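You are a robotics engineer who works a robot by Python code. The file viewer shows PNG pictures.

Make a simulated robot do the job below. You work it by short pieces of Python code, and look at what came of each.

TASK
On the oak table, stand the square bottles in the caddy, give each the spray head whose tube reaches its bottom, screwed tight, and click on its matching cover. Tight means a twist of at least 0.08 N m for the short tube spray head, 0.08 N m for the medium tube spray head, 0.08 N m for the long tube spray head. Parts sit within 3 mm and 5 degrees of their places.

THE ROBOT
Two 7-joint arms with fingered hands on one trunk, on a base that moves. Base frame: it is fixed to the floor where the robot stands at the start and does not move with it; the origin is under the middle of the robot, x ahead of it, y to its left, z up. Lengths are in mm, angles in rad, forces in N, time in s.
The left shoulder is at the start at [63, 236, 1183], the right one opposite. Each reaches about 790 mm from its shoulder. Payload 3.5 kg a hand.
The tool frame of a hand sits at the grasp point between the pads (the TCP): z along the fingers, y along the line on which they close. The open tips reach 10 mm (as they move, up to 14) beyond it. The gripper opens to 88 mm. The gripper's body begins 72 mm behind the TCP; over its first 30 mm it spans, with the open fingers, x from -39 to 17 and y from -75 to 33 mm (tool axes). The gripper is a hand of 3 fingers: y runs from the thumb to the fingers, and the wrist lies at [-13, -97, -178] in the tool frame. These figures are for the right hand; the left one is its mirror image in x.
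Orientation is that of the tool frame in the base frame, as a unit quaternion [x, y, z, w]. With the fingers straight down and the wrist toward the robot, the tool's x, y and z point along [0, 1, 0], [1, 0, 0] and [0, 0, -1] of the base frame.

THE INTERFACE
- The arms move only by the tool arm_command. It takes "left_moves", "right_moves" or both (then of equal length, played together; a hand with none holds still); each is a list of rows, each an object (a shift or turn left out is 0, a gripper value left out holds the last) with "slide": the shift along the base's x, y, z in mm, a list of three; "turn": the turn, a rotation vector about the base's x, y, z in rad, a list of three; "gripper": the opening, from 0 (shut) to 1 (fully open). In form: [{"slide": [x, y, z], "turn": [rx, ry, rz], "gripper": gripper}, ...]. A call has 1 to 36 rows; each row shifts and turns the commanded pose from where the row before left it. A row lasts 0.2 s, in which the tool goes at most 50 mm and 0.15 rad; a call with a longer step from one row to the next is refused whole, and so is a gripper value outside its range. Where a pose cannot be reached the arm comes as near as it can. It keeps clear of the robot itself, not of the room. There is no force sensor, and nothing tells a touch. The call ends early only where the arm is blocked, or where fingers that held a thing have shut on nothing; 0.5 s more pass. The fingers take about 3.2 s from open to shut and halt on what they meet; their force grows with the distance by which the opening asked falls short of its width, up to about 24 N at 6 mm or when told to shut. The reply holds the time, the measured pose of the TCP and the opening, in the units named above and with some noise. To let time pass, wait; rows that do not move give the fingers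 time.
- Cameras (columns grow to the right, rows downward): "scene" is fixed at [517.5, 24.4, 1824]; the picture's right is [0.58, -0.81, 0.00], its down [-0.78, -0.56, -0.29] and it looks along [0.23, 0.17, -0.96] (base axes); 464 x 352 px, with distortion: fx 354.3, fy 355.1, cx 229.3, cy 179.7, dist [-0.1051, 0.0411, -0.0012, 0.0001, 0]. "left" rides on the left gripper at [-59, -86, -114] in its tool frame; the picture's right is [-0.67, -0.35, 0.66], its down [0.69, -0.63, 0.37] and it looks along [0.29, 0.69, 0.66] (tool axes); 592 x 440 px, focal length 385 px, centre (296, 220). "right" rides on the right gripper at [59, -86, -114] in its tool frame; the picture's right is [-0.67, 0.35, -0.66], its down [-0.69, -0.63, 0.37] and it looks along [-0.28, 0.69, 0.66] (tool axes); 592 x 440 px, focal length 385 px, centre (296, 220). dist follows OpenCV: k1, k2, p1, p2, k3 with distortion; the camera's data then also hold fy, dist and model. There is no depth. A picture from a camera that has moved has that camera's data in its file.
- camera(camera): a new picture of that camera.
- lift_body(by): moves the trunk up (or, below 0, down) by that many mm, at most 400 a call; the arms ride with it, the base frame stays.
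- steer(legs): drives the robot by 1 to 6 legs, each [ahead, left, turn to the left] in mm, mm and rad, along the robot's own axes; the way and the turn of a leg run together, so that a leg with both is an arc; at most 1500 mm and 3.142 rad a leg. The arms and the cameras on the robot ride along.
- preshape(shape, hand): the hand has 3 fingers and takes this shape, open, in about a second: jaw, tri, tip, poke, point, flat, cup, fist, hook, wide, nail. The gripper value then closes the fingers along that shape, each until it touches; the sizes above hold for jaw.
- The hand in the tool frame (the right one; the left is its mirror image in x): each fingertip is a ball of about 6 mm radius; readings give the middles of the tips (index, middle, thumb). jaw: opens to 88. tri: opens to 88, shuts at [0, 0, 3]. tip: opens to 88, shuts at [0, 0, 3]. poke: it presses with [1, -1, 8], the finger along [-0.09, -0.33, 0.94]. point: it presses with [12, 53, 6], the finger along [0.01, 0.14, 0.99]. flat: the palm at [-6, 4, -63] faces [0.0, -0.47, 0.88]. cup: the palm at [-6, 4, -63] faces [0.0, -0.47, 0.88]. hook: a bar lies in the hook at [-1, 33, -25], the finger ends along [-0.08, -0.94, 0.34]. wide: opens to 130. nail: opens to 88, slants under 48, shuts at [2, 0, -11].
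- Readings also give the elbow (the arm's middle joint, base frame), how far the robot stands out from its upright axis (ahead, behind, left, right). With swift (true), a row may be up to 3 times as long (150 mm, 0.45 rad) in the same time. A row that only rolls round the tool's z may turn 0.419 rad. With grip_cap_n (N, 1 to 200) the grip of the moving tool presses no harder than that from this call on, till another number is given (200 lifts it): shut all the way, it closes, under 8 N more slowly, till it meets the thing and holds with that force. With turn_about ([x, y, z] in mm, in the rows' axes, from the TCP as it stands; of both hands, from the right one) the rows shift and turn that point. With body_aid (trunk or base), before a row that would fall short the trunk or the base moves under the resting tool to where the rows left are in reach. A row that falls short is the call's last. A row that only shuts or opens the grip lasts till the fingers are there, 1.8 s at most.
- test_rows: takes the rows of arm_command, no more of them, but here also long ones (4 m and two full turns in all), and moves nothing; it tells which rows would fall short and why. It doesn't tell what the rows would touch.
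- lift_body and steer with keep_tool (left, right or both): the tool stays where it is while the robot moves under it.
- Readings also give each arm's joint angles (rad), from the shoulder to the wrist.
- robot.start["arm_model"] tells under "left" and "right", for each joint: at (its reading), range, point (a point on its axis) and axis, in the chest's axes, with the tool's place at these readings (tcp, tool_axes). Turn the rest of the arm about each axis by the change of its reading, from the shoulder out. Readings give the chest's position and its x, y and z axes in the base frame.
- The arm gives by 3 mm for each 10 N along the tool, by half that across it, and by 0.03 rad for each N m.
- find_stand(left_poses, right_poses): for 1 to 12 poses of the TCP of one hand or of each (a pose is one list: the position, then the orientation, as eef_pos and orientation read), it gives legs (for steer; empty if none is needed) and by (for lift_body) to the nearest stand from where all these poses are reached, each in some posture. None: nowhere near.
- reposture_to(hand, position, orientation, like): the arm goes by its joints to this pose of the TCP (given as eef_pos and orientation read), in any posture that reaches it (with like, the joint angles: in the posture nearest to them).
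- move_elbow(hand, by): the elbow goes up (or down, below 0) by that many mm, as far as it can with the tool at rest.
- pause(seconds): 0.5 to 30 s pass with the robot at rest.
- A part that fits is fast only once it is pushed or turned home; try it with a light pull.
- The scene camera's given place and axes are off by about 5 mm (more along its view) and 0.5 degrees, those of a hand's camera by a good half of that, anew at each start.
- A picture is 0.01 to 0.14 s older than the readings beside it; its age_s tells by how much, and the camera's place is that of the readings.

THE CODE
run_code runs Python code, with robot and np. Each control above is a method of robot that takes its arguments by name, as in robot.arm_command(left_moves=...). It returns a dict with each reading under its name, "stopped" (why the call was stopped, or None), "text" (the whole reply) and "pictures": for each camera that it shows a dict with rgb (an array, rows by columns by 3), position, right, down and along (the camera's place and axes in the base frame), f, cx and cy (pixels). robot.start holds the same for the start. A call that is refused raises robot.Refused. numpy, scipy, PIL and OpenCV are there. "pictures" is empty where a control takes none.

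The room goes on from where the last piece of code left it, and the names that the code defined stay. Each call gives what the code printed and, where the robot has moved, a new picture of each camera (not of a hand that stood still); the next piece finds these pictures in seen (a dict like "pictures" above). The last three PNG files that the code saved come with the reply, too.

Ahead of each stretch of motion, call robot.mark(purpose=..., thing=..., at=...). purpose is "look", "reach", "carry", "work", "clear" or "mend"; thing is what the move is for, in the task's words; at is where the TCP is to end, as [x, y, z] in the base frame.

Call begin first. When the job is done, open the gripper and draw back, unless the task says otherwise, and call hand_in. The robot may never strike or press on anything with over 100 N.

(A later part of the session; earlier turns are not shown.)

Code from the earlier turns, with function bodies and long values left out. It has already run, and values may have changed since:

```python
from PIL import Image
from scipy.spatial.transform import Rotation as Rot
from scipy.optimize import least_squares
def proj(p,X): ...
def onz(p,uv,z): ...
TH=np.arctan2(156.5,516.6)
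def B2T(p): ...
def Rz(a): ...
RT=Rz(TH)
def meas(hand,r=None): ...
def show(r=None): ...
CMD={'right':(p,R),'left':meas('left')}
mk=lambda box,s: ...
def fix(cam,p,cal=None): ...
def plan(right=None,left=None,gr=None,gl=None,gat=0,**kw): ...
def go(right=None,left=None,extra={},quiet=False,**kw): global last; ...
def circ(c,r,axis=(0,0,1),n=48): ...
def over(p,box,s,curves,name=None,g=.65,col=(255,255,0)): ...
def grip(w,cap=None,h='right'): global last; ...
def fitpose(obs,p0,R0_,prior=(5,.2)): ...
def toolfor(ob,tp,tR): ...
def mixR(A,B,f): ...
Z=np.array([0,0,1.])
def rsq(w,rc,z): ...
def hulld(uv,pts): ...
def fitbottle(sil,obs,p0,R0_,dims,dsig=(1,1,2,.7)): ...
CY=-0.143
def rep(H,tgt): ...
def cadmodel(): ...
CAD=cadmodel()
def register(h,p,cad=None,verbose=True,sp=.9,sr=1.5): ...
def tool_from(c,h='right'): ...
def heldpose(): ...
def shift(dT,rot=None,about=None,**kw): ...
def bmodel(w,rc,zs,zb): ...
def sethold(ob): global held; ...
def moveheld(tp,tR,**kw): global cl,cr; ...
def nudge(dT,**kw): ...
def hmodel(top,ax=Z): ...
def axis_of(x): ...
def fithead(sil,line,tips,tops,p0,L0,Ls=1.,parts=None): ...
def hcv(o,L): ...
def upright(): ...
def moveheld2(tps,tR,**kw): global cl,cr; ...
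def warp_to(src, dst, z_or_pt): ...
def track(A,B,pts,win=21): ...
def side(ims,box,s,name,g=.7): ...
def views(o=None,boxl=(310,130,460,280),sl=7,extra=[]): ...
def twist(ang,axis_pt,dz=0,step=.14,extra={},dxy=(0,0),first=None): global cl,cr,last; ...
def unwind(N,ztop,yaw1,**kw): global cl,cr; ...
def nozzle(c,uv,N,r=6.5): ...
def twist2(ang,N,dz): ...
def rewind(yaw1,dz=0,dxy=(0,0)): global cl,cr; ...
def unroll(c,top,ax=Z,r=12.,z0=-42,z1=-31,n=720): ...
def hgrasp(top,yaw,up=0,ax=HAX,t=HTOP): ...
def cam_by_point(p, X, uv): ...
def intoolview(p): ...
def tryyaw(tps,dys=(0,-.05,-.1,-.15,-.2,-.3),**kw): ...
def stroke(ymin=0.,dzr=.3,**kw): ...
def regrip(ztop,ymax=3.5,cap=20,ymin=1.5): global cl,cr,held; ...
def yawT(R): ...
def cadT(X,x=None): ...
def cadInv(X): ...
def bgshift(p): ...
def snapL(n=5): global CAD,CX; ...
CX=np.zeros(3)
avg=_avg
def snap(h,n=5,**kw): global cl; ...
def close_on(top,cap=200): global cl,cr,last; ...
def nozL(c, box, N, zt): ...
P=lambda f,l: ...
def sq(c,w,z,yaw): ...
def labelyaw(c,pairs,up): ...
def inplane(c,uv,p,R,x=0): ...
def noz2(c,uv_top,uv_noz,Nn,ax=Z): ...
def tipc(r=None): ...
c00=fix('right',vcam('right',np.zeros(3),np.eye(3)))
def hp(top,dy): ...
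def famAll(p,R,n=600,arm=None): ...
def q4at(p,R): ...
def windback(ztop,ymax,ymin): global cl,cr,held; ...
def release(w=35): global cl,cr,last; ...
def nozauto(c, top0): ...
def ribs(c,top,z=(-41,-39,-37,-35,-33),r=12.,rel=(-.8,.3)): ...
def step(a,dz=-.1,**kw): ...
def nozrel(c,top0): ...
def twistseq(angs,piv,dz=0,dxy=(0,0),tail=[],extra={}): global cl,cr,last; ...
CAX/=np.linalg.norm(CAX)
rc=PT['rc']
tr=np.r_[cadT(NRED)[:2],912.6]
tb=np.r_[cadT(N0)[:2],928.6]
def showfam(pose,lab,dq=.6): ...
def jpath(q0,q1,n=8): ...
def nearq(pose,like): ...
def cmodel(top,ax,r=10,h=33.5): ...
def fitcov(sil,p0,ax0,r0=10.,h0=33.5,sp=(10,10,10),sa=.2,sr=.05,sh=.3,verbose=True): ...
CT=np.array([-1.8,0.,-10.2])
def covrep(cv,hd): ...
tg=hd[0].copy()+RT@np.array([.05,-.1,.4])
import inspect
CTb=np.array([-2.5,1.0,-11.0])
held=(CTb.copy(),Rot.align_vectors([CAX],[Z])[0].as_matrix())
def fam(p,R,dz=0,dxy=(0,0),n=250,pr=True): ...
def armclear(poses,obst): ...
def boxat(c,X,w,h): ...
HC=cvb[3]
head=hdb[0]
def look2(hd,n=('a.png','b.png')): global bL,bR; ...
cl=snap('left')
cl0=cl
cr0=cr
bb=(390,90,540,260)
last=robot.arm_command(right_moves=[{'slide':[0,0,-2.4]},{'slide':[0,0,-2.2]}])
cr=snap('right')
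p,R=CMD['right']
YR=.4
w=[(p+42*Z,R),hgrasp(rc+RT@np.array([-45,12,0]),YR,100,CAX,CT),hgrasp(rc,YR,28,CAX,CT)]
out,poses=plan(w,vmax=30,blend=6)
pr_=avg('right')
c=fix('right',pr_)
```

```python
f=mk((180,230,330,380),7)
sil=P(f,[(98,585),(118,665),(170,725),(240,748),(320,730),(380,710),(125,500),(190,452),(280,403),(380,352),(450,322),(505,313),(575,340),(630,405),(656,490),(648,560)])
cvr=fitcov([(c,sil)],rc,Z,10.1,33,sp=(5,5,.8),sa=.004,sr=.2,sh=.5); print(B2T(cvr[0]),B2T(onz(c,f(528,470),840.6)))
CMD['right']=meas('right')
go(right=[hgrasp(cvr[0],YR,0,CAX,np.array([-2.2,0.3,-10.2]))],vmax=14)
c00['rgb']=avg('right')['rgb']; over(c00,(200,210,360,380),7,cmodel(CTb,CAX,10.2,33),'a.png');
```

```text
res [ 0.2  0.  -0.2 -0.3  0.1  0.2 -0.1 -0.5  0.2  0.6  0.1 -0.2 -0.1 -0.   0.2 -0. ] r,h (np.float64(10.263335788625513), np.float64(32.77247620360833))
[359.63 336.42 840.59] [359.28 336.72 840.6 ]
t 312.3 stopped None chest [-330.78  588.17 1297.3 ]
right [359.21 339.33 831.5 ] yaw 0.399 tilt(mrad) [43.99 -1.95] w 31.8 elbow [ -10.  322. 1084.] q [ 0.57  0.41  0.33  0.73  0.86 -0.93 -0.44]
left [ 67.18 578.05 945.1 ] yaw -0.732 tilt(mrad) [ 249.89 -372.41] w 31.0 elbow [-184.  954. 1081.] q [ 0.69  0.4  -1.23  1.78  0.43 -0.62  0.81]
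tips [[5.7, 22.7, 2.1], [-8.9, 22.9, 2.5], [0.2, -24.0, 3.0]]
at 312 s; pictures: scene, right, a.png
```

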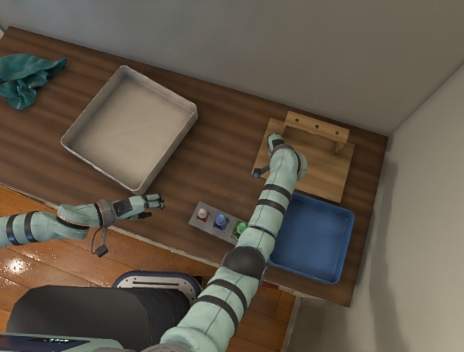

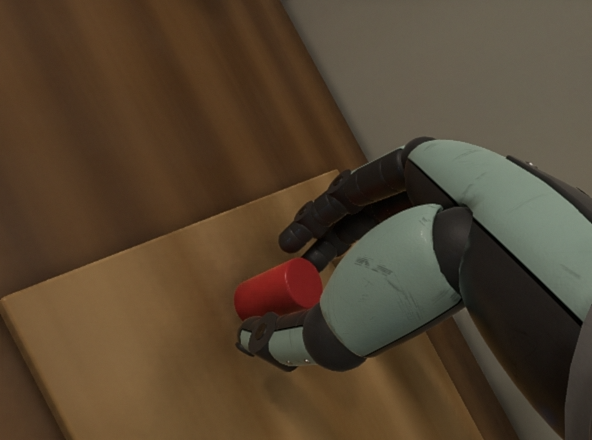

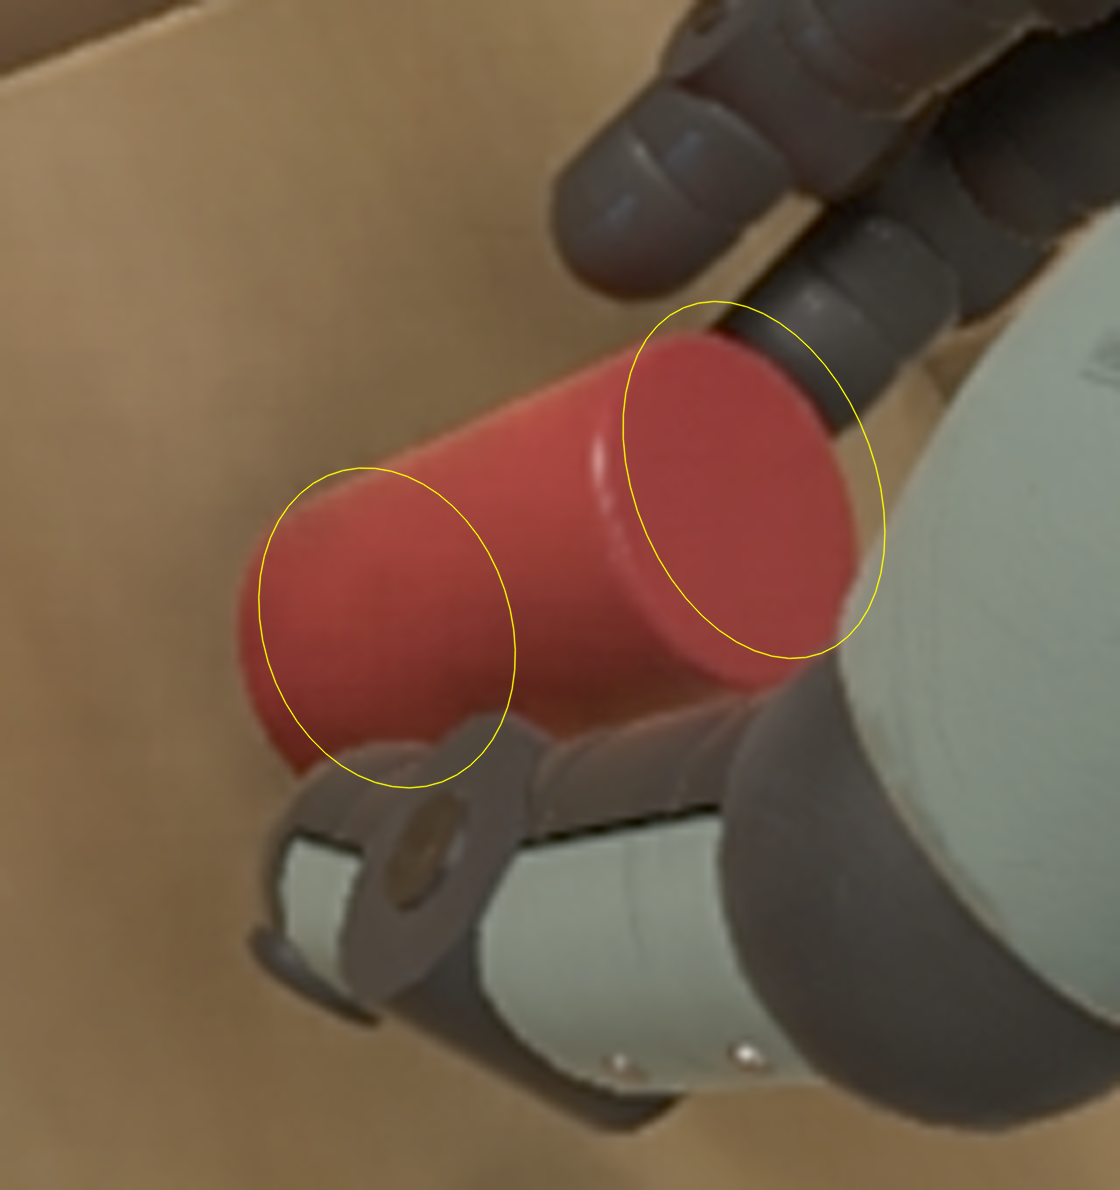

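```python
grip(0,8); tipc()
c00['rgb']=avg('right')['rgb']; CTr=np.array([-2.3,0.3,-9.5]); over(c00,(200,210,360,380),7,cmodel(CTr,CAX,10.2,33),'a.png')
CMD['right']=meas('right'); p,R=CMD['right']
for yw in (.6,.75,.9,1.05):
    w=[(p+50*Z,R),hgrasp(tr+RT@np.array([55,-12,0]),yw,HC+24,CAX,CTr),hgrasp(tr,yw,HC+8,CAX,CTr)]
    out,poses=plan(w,vmax=32); print(yw,robot.test_rows(**out)['text'][:40],q4at(*w[-1])); armclear(poses['right'],[tg+3*Z,tb+3*Z,tr])
print([B2T(x[0]).round() for x in poses['right']])
```

```text
t 313.6 stopped None chest [-330.68  588.14 1297.3 ]
right [359.18 339.23 831.5 ] yaw 0.399 tilt(mrad) [43.99 -1.95] w 14.1 elbow [ -10.  322. 1084.] q [ 0.57  0.41  0.33  0.73  0.86 -0.93 -0.44]
left [ 67.3  578.12 945.  ] yaw -0.732 tilt(mrad) [ 249.5  -370.69] w 31.0 elbow [-184.  954. 1081.] q [ 0.69  0.4  -1.23  1.78  0.44 -0.62  0.81]
tips [[6.6, 13.7, 3.2], [-9.7, 13.8, 2.9], [0.1, -11.4, 1.7]]
tips [[6.6, 13.7, 3.2], [-9.7, 13.8, 2.9], [0.1, -11.4, 1.7]] centre [-1.6  2.4] r 13.9 ang [ 54. 125. -83.] w 14.1
0.6 every row is in reach
right fingertips a 2.22
least axis distance to tops 93 least v 139 least z 995
0.75 every row is in reach
right fingertips a 2.19
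least axis distance to tops 94 least v 134 least z 995
0.9 every row is in reach
right fingertips a 2.15
least axis distance to tops 93 least v 131 least z 995
1.05 every row is in reach
right fingertips a 2.11
least axis distance to tops 93 least v 131 least z 996
[array([359., 339., 831.]), array([359., 339., 847.]), array([355., 342., 876.]), array([335., 354., 891.]), array([309., 369., 901.]), array([283., 385., 912.]), array([257., 400., 922.]), array([232., 416., 932.]), array([206., 431., 943.]), array([180., 447., 953.]), array([152., 459., 956.]), array([123., 466., 948.]), array([108., 469., 944.])]
at 314 s; pictures: scene, right, a.png
```

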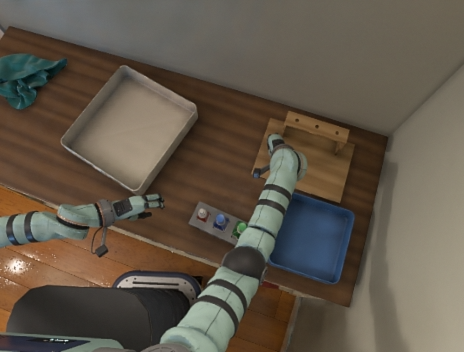

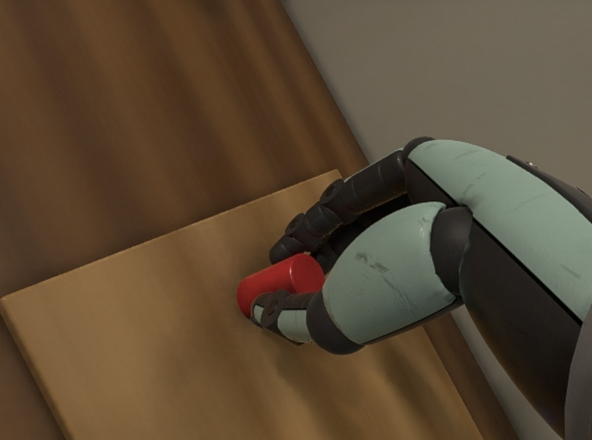

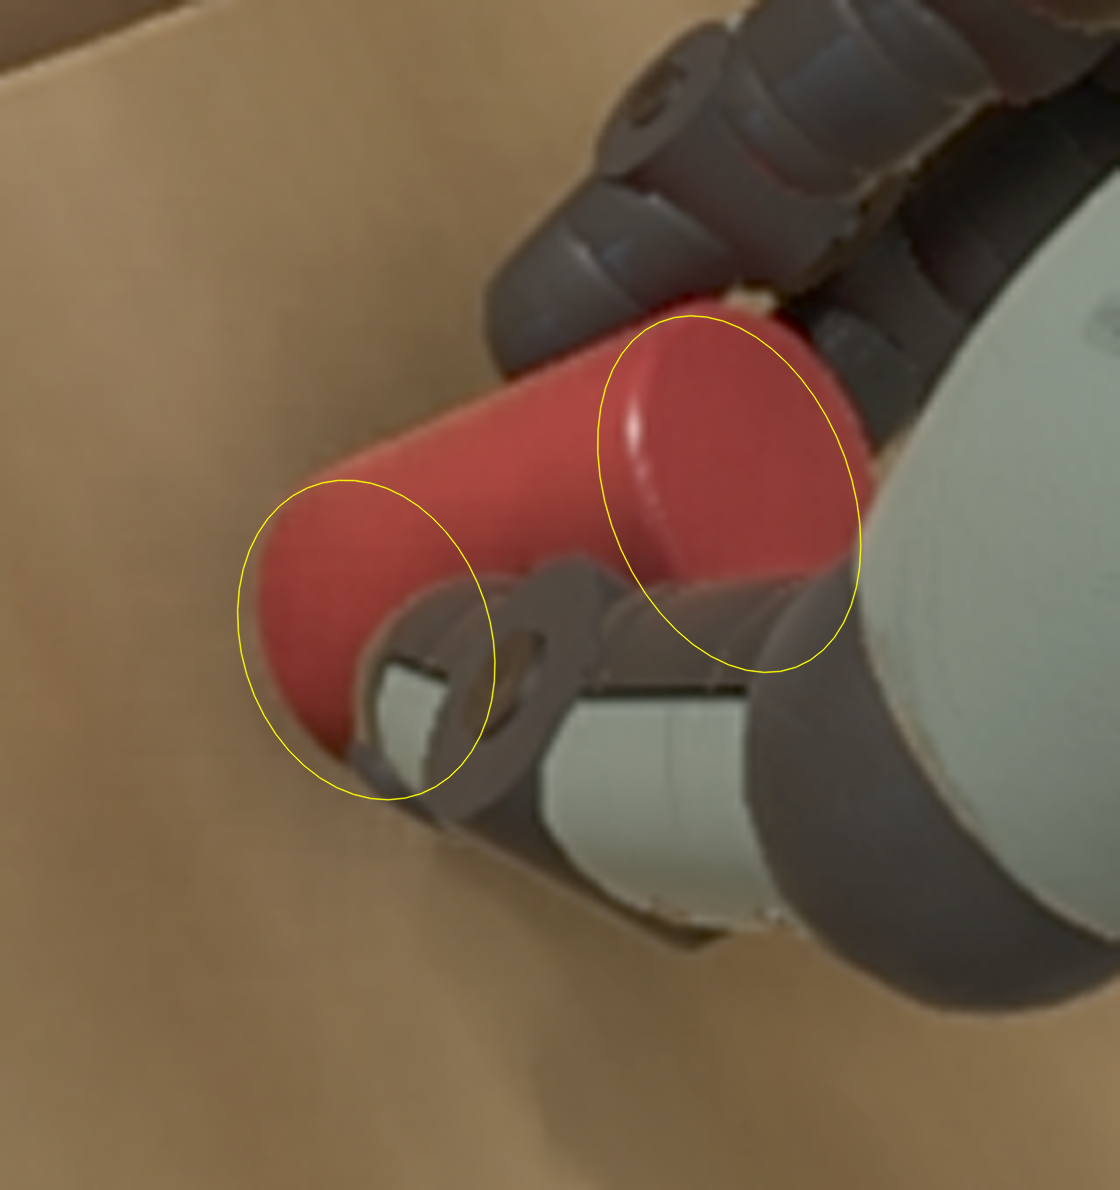

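```python
CTr=held[0].copy(); AXr=held[1][:,2].copy(); print(CTr,AXr)   # it sits in the fingers as the blue one did
w=[(p+50*Z,R),hgrasp(tr+RT@np.array([55,-12,0]),.85,HC+24,AXr,CTr),hgrasp(tr,.9,HC+8,AXr,CTr)]
robot.mark(purpose='carry',thing='red cover',at=hgrasp(tr,.9,3,AXr,CTr)[0].round(1).tolist())
go(right=w,vmax=32)
cr=snap('right');cl=snap('left')
bR=boxat(cr,tr,220,160); bL=boxat(cl,tr,150,170); print(bR,bL)
over(cr,bR,6,[],'a.png'); over(cl,bL,7,[],'b.png');
```

```text
[ -2.53   1.04 -11.03] [-0.04  0.04 -1.  ]
t 317.2 stopped None chest [-332.18  588.38 1298.5 ]
right [105.77 469.19 941.  ] yaw 0.901 tilt(mrad) [61.8  6. ] w 12.8 elbow [-208.  302. 1004.] q [-0.08  0.23  0.08  2.17  1.11 -1.74  0.03]
left [ 67.01 578.52 945.1 ] yaw -0.731 tilt(mrad) [ 248.05 -371.4 ] w 31.0 elbow [-184.  954. 1081.] q [ 0.7   0.4  -1.23  1.77  0.44 -0.62  0.81]
tips [[5.6, 11.2, 2.7], [-8.8, 14.1, 3.8], [0.0, -11.7, 3.4]]
right reg n 184 med res 0.20 off [ 0.33 -0.46  0.27  0.57  0.   -0.16]
caddy du,dv,dyaw(mrad) [-5.3  -3.79 39.47] n 317 res 0.08 bg [[0.8999999761581421, 0.20000000298023224], [-3.5, 1.399999976158142]]
(136, 224, 356, 384) (313, 101, 463, 271)
at 317 s; pictures: scene, right, a.png, b.png
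```

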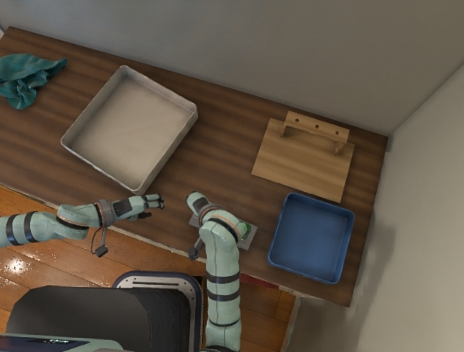

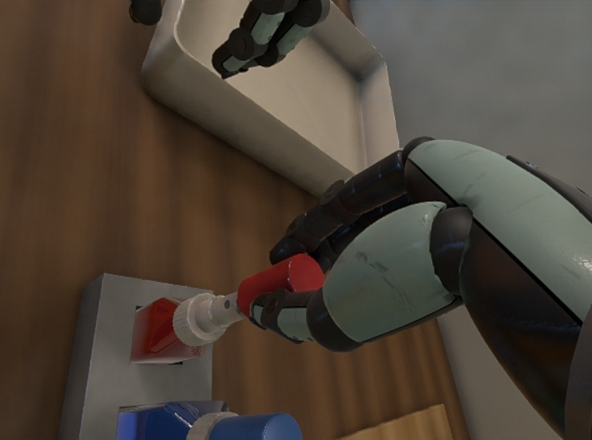

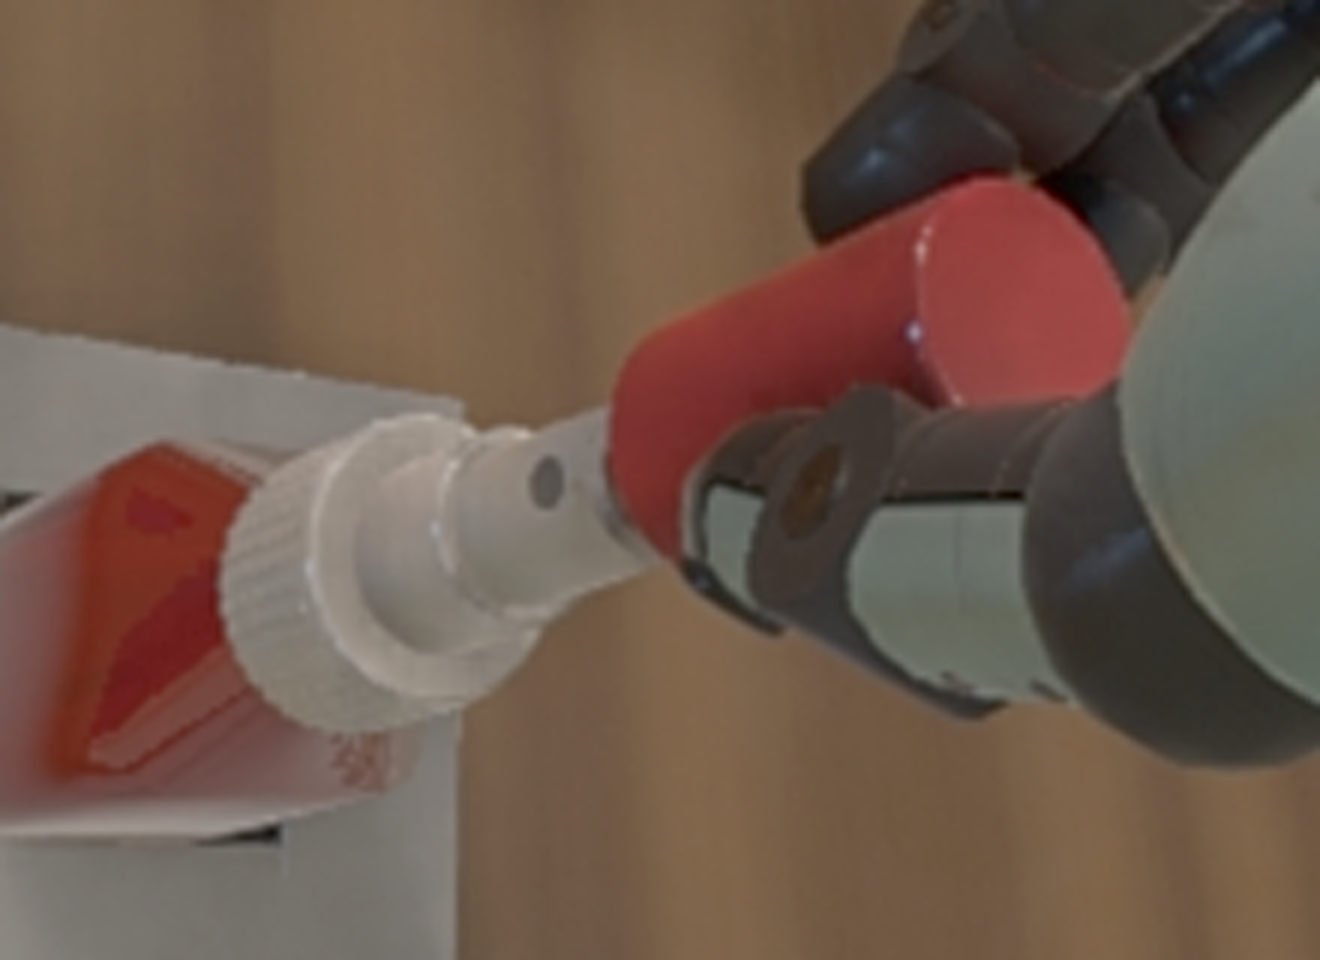

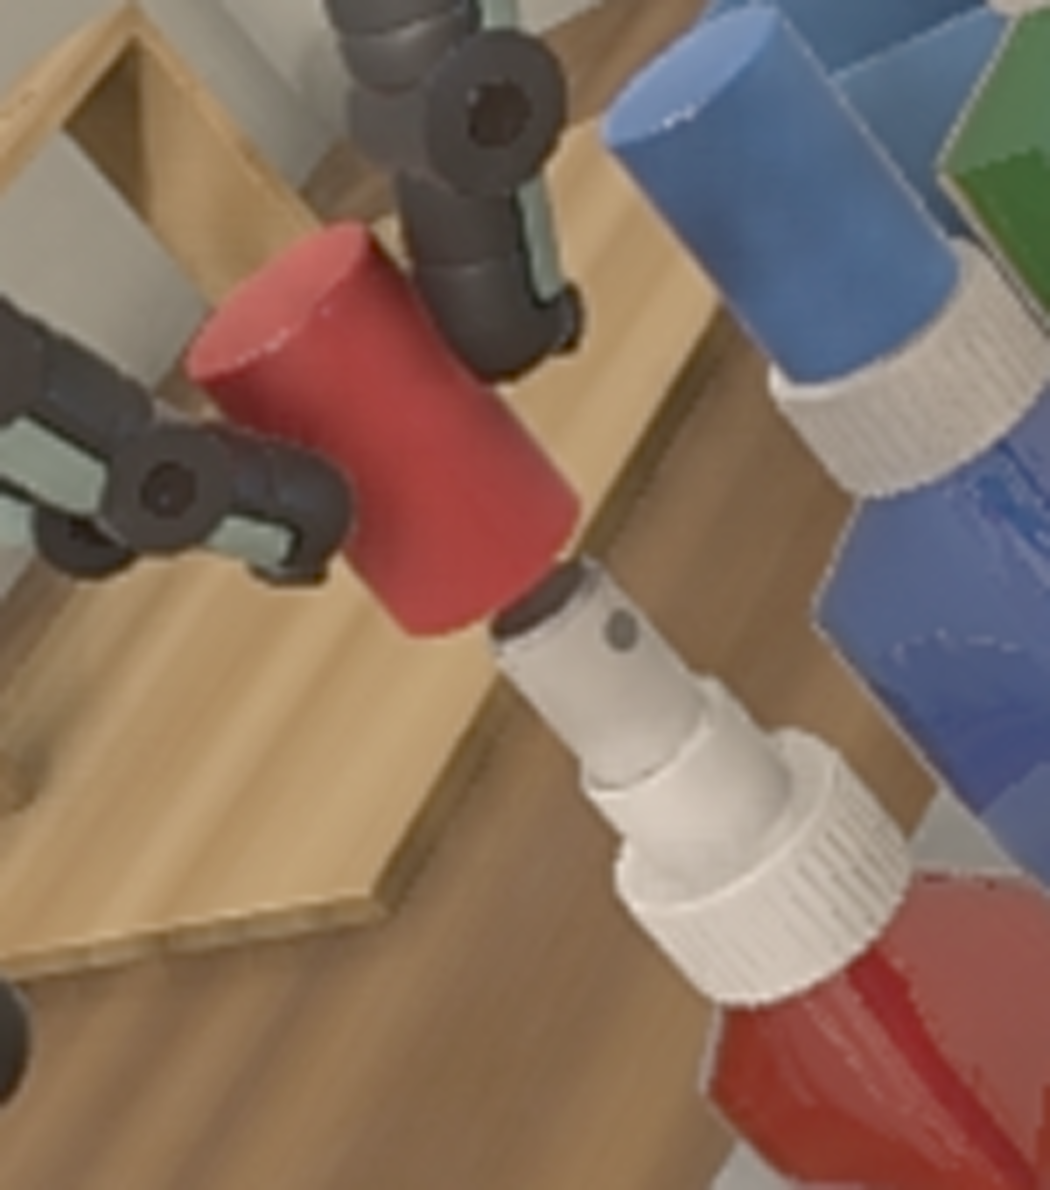

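```python
fr=mk(bR,6); fl=mk(bL,7)
silR=P(fr,[(672,558),(640,527),(616,480),(608,425),(617,370),(650,330),(725,291),(805,253),(885,216),(950,185),(992,175),(1050,197),(1098,248),(1128,312)])
silL=P(fl,[(188,358),(215,310),(265,263),(315,232),(352,222),(385,252),(430,312),(520,422),(570,490),(578,520),(555,558),(470,624),(425,636),(385,603),(355,570),(205,397)])
cvr=fitcov([(cr,silR),(cl,silL)],heldpose()[0],Z,10.1,HC,sr=.3,sh=1)
hs=[(cr,'col',P(fr,[(400,415),(320,447),(255,492),(226,550),(221,600),(242,665),(290,715),(355,734),(440,712),(500,678),(535,640)])),
(cr,'btn',P(fr,[(595,408),(560,422),(600,585),(645,568)])),
(cl,'btn',P(fl,[(490,632),(590,559),(625,598),(670,654),(520,688),(562,740)])),
(cl,'mid',P(fl,[(732,697),(752,722),(595,806),(615,831)])),
(cl,'col',P(fl,[(615,880),(650,932),(700,988),(745,1006),(805,990),(870,945),(911,865),(880,810),(835,752),(800,730)]))]
hdr=fithead(hs,[],[],[],tr,95)
covrep(cvr,hdr)
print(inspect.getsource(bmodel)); print({k:np.array([B2T(x) for x in v]).round(1).tolist() for k,v in CAD.items()}, CY)
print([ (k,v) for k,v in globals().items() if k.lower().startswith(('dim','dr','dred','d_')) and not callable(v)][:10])
crr=register('right',avg('right',12)); cll=snap('left',12)
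bR2=(115,280,225,380); bL2=(395,200,495,300)
over(crr,bR2,11,[],'a.png',g=.6); over(cll,bL2,11,[],'b.png',g=.8);
```

```text
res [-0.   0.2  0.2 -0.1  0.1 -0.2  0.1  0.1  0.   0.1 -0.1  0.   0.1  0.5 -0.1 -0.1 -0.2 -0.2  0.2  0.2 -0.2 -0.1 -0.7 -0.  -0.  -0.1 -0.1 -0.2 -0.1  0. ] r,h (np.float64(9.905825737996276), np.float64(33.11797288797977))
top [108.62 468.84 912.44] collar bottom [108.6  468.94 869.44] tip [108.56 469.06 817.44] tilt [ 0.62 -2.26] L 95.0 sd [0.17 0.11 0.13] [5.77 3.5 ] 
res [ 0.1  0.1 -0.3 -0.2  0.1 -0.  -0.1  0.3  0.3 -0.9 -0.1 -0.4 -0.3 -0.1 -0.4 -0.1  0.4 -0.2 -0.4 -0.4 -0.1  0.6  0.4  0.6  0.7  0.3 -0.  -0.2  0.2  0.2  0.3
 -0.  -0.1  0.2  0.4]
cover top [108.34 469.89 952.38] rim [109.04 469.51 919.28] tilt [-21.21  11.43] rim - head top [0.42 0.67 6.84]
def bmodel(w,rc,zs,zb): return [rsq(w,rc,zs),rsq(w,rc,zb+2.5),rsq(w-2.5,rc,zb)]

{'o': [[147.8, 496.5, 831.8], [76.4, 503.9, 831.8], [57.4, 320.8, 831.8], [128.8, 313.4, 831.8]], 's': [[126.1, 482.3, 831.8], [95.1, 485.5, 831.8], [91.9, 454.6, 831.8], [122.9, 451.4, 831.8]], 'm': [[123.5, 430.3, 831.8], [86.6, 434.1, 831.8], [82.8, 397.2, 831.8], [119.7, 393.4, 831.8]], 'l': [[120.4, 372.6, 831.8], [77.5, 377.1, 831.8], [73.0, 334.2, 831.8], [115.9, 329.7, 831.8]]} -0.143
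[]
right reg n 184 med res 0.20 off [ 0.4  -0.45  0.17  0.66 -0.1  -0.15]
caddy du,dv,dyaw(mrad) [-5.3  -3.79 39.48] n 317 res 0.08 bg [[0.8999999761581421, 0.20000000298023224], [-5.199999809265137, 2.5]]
at 317 s; pictures: a.png, b.png
```

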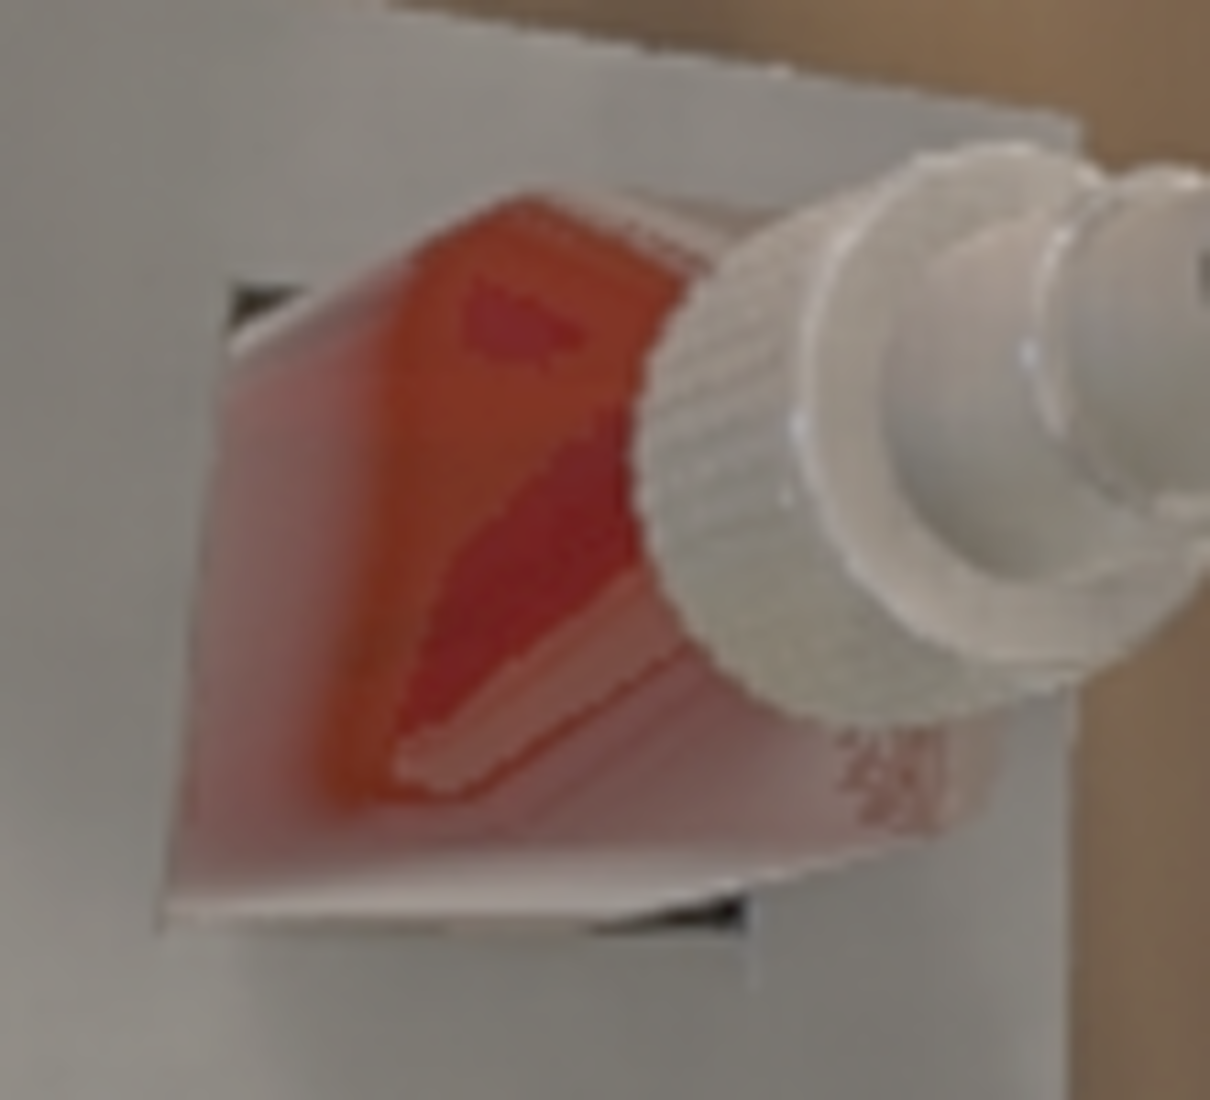

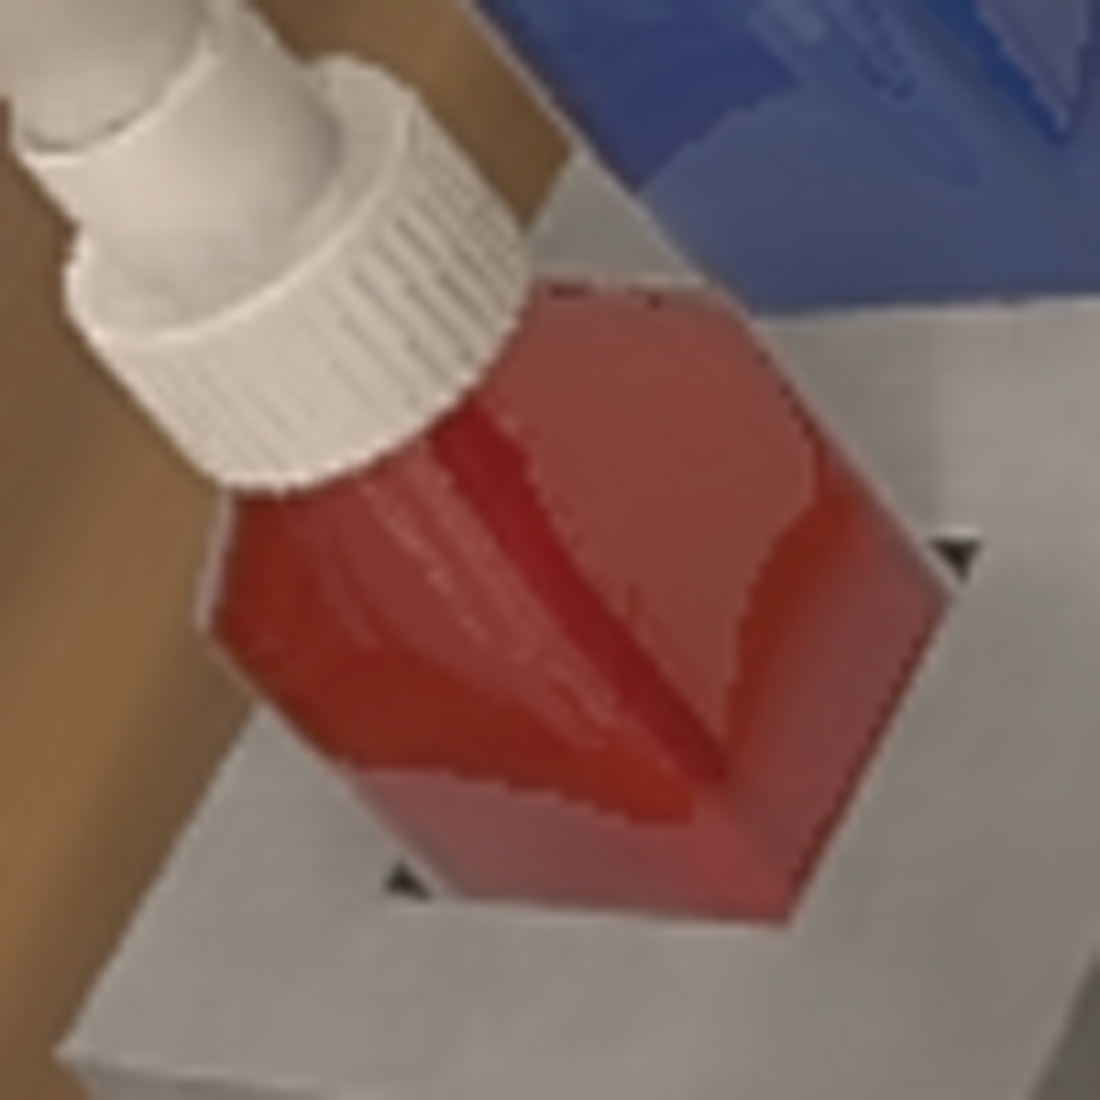

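```python
bR3=(155,180,255,275); over(cr0,bR3,11,[],'a.png',g=.6);
def fitsq(sil,c0,w0,zs0,rc0=2.5,cs=.3,pr=True,yaw0=0):
    def M(x):
        w,rc_,zs,rn,zn=w0+x[3],rc0+x[4],zs0+x[5],9+x[6],zs0+10+x[7]; R=Rz(TH+CY+CX[2]/1000+x[2]); c=np.r_[c0[:2]+x[:2],0]
        return [rsq(w,rc_,z)@R.T+c for z in (810,zs)]+[circ(c+zn*Z,rn)]
    def f(x):
        X=np.vstack(M(x)); return np.r_[np.concatenate([hulld(proj(c,X),pts) for c,pts in sil])/.35,x/np.array([cs,cs,.3,1,1.5,5,1,4])]
    s=least_squares(f,np.r_[0,0,yaw0,np.zeros(5)],x_scale=[1,1,.03,1,1,1,1,1]); sd=np.sqrt(np.diag(np.linalg.inv(s.jac.T@s.jac)))
    if pr: print('yaw %.3f +- %.3f'%(s.x[2],sd[2]),'dc',s.x[:2],'w,rc,zs,rn,zn',s.x[3:]+[w0,rc0,zs0,9,zs0+10],'\nres',(s.fun[:-8]*.35).round(1))
    return M(s.x)
f2=mk(bR2,11); f3=mk(bL2,11)
sA=[(crr,P(f2,[(240,338),(320,293),(420,240),(505,195),(600,188),(680,197),(760,208),(610,922),(750,892),(850,862),(945,833),(995,780)])),
(cll,P(f3,[(560,279),(640,281),(705,284),(740,305),(805,393),(885,497),(948,580),(205,640),(260,703),(330,780),(425,885),(200,585),(215,510)]))]
Mr=fitsq(sA,hdr[0],14.5,858)
print(labelyaw(crr,[(f2(600,188),f2(760,208))],Z))
over(crr,bR2,8,Mr,'b.png',g=.6); over(cll,bL2,8,Mr,'c.png',g=.8);
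```

```text
yaw -0.010 +- 0.014 dc [0.09 0.07] w,rc,zs,rn,zn [ 23.11  -3.47 857.63   8.43 867.28] 
res [-0.7 -0.2  0.1  0.3 -0.3 -0.   0.1 -0.6  0.1 -0.2  0.   0.2 -0.5 -0.3 -0.2  0.9  0.5  0.3  0.   0.4  0.2  0.1  0.   0.1  0.7]
[0.01]
at 317 s; pictures: a.png, b.png, c.png
```

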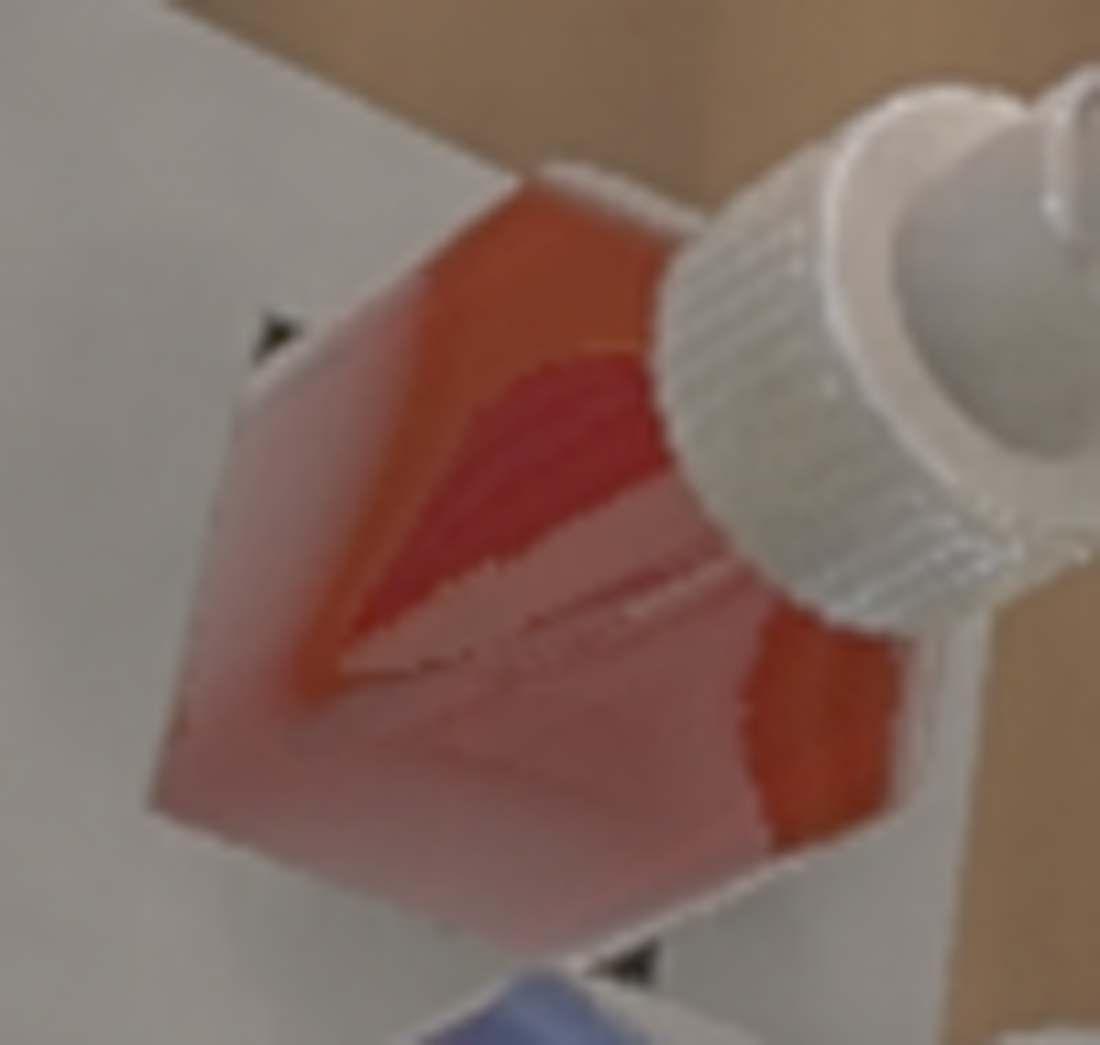

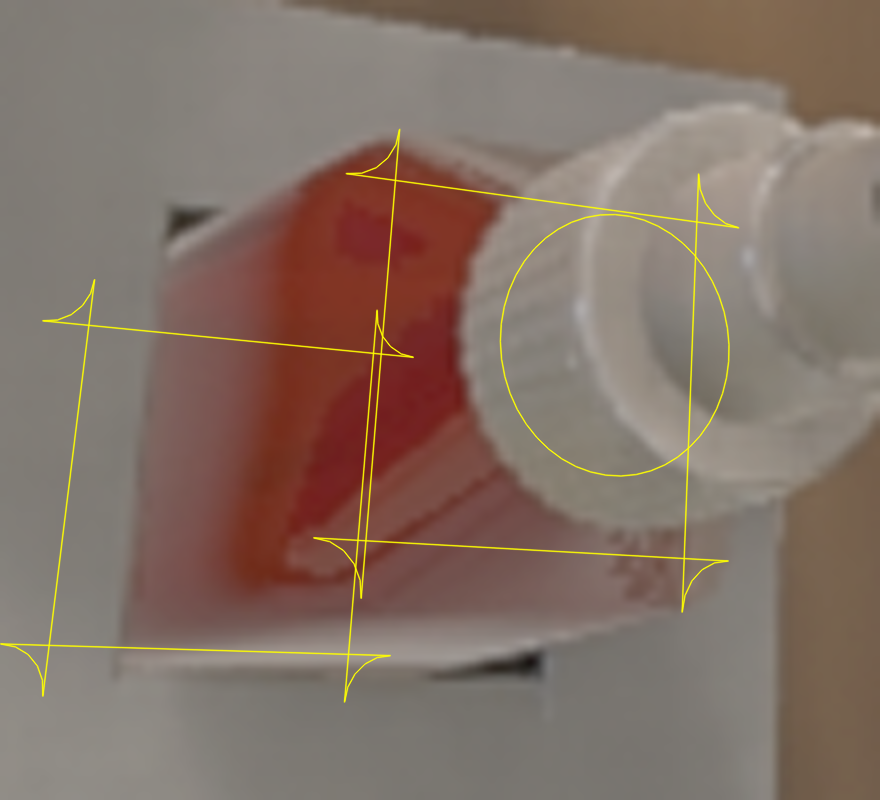

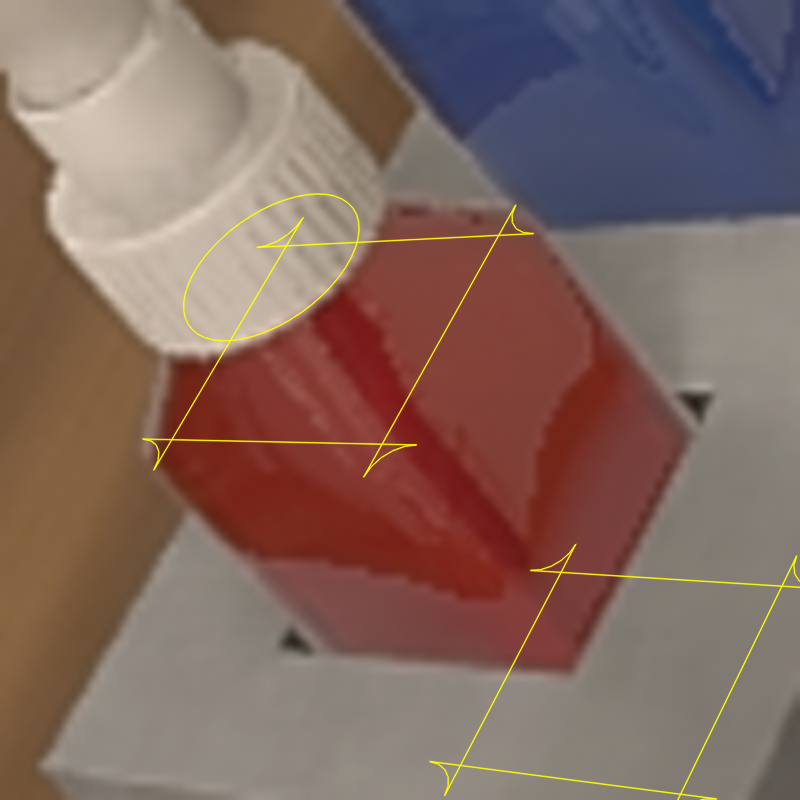

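```python
c3=dict(cr0); c3['position']=cr0['position']+RT@np.array([-.45,.26,0]); f4=mk(bR3,11)
sB=sA+[(c3,P(f4,[(255,375),(330,320),(420,256),(510,187),(555,161),(620,177),(690,207),(585,963),(680,925),(790,875),(880,835),(925,770),(933,680)]))]
for y0 in (-.08,0,.08): Mr=fitsq(sB,hdr[0],30,858,rc0=4,yaw0=y0)
Image.fromarray(np.hstack([over(crr,bR2,6,Mr,g=.6)[:570], over(cll,bL2,6,Mr,g=.8)[:570],over(c3,bR3,6,Mr,g=.6)])).save('a.png')
```

```text
yaw -0.023 +- 0.008 dc [0.19 0.11] w,rc,zs,rn,zn [ 29.5    3.56 858.     8.53 867.27] 
res [-0.9 -0.5 -0.2  0.1 -0.2  0.1  0.3 -0.3  0.3  0.1 -0.3 -0.2 -0.5 -0.2 -0.   0.4  0.  -0.2 -0.5 -0.1 -0.  -0.1 -0.2 -0.2  0.4 -0.   0.1  0.1  0.6  0.3  0.2
  0.4 -0.6  0.1  0.5  0.8  0.1 -0.4]
yaw -0.023 +- 0.008 dc [0.19 0.11] w,rc,zs,rn,zn [ 29.5    3.56 858.     8.56 867.23] 
res [-0.9 -0.5 -0.2  0.1 -0.2  0.1  0.3 -0.3  0.3  0.1 -0.3 -0.2 -0.5 -0.2 -0.   0.4  0.  -0.2 -0.5 -0.1 -0.  -0.1 -0.2 -0.2  0.4 -0.   0.1  0.1  0.6  0.3  0.2
  0.4 -0.6  0.1  0.5  0.8  0.1 -0.4]
yaw -0.022 +- 0.008 dc [0.18 0.11] w,rc,zs,rn,zn [ 29.56   3.68 857.96   8.58 867.21] 
res [-0.9 -0.4 -0.1  0.1 -0.3  0.1  0.3 -0.3  0.3  0.  -0.3 -0.2 -0.5 -0.2 -0.   0.4  0.  -0.2 -0.5 -0.1 -0.  -0.1 -0.2 -0.2  0.5 -0.   0.1  0.1  0.5  0.4  0.2
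  0.4 -0.6  0.2  0.5  0.9  0.1 -0.4]
at 317 s; pictures: a.png
```

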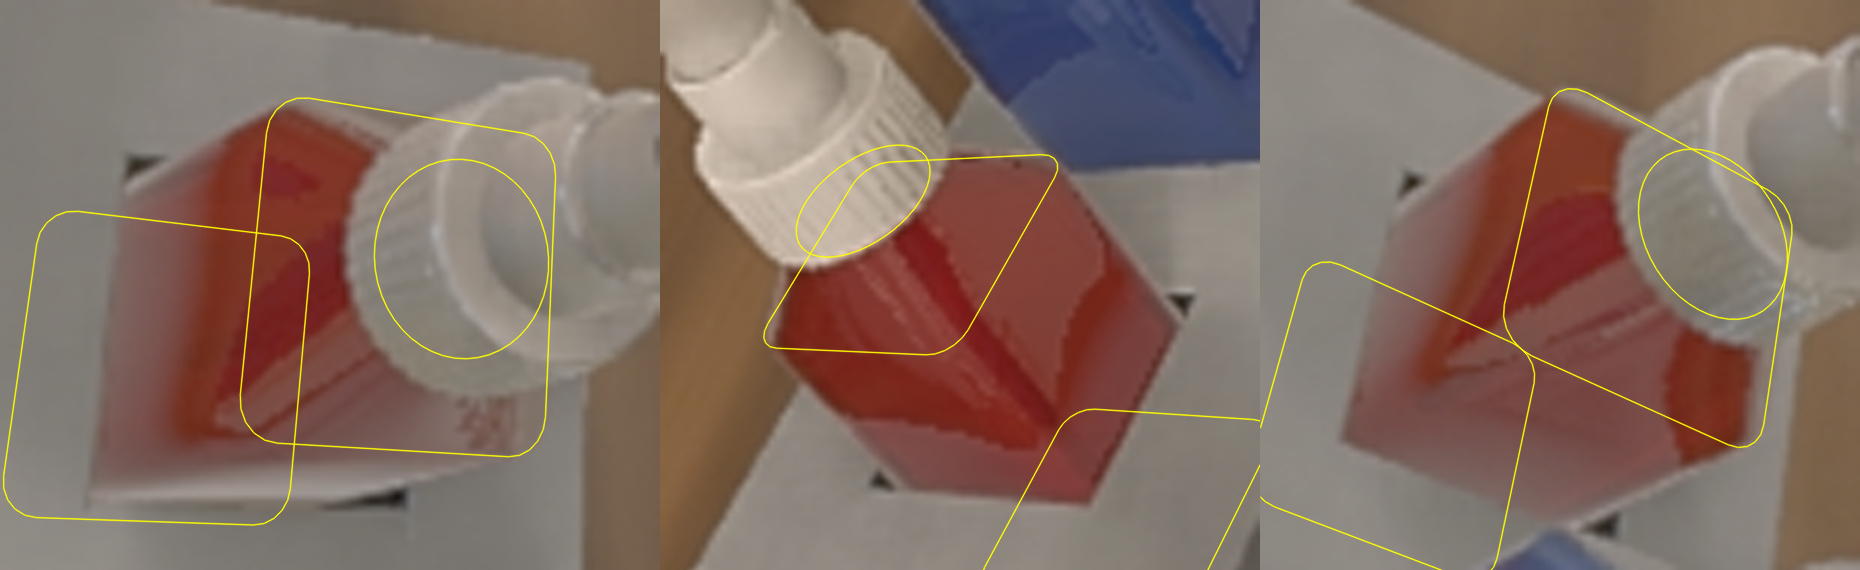

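```python
HC=32.9; head=hdr[0]
sethold((cvr[0],Rot.align_vectors([cvr[1]],[Z])[0].as_matrix()))
moveheld2([head+(HC+2.5)*Z,head+(HC-13)*Z],upright(),vmax=6,blend=1)
show(); rep(HC,head); look2(hdr)
```

```text
right reg n 178 med res 0.16 off [-0.44 -0.14  1.34  0.67 -1.06 -0.25]
caddy du,dv,dyaw(mrad) [-5.36 -3.8  39.84] n 317 res 0.08 bg [[0.8999999761581421, 0.20000000298023224], [-37.0, 22.5], [48.70000076293945, -26.600000381469727]]
t 318.4 stopped None chest [-332.02  588.23 1298.5 ]
right [106.05 469.41 921.6 ] yaw 0.907 tilt(mrad) [40.5  17.25] w 12.8 elbow [-212.  303. 1005.] q [-0.09  0.22  0.07  2.11  1.11 -1.68 -0.04]
left [ 67.1  578.49 945.1 ] yaw -0.729 tilt(mrad) [ 250.1  -370.44] w 31.0 elbow [-184.  954. 1081.] q [ 0.7   0.4  -1.23  1.77  0.44 -0.62  0.81]
tips [[5.6, 11.2, 2.7], [-8.8, 14.1, 3.8], [0.0, -11.7, 3.4]]
low end off [  0.17  -0.26 -12.85] yaw -0.285 up [-0.88  2.3 ]
at 318 s; pictures: scene, right, a.png, b.png
```

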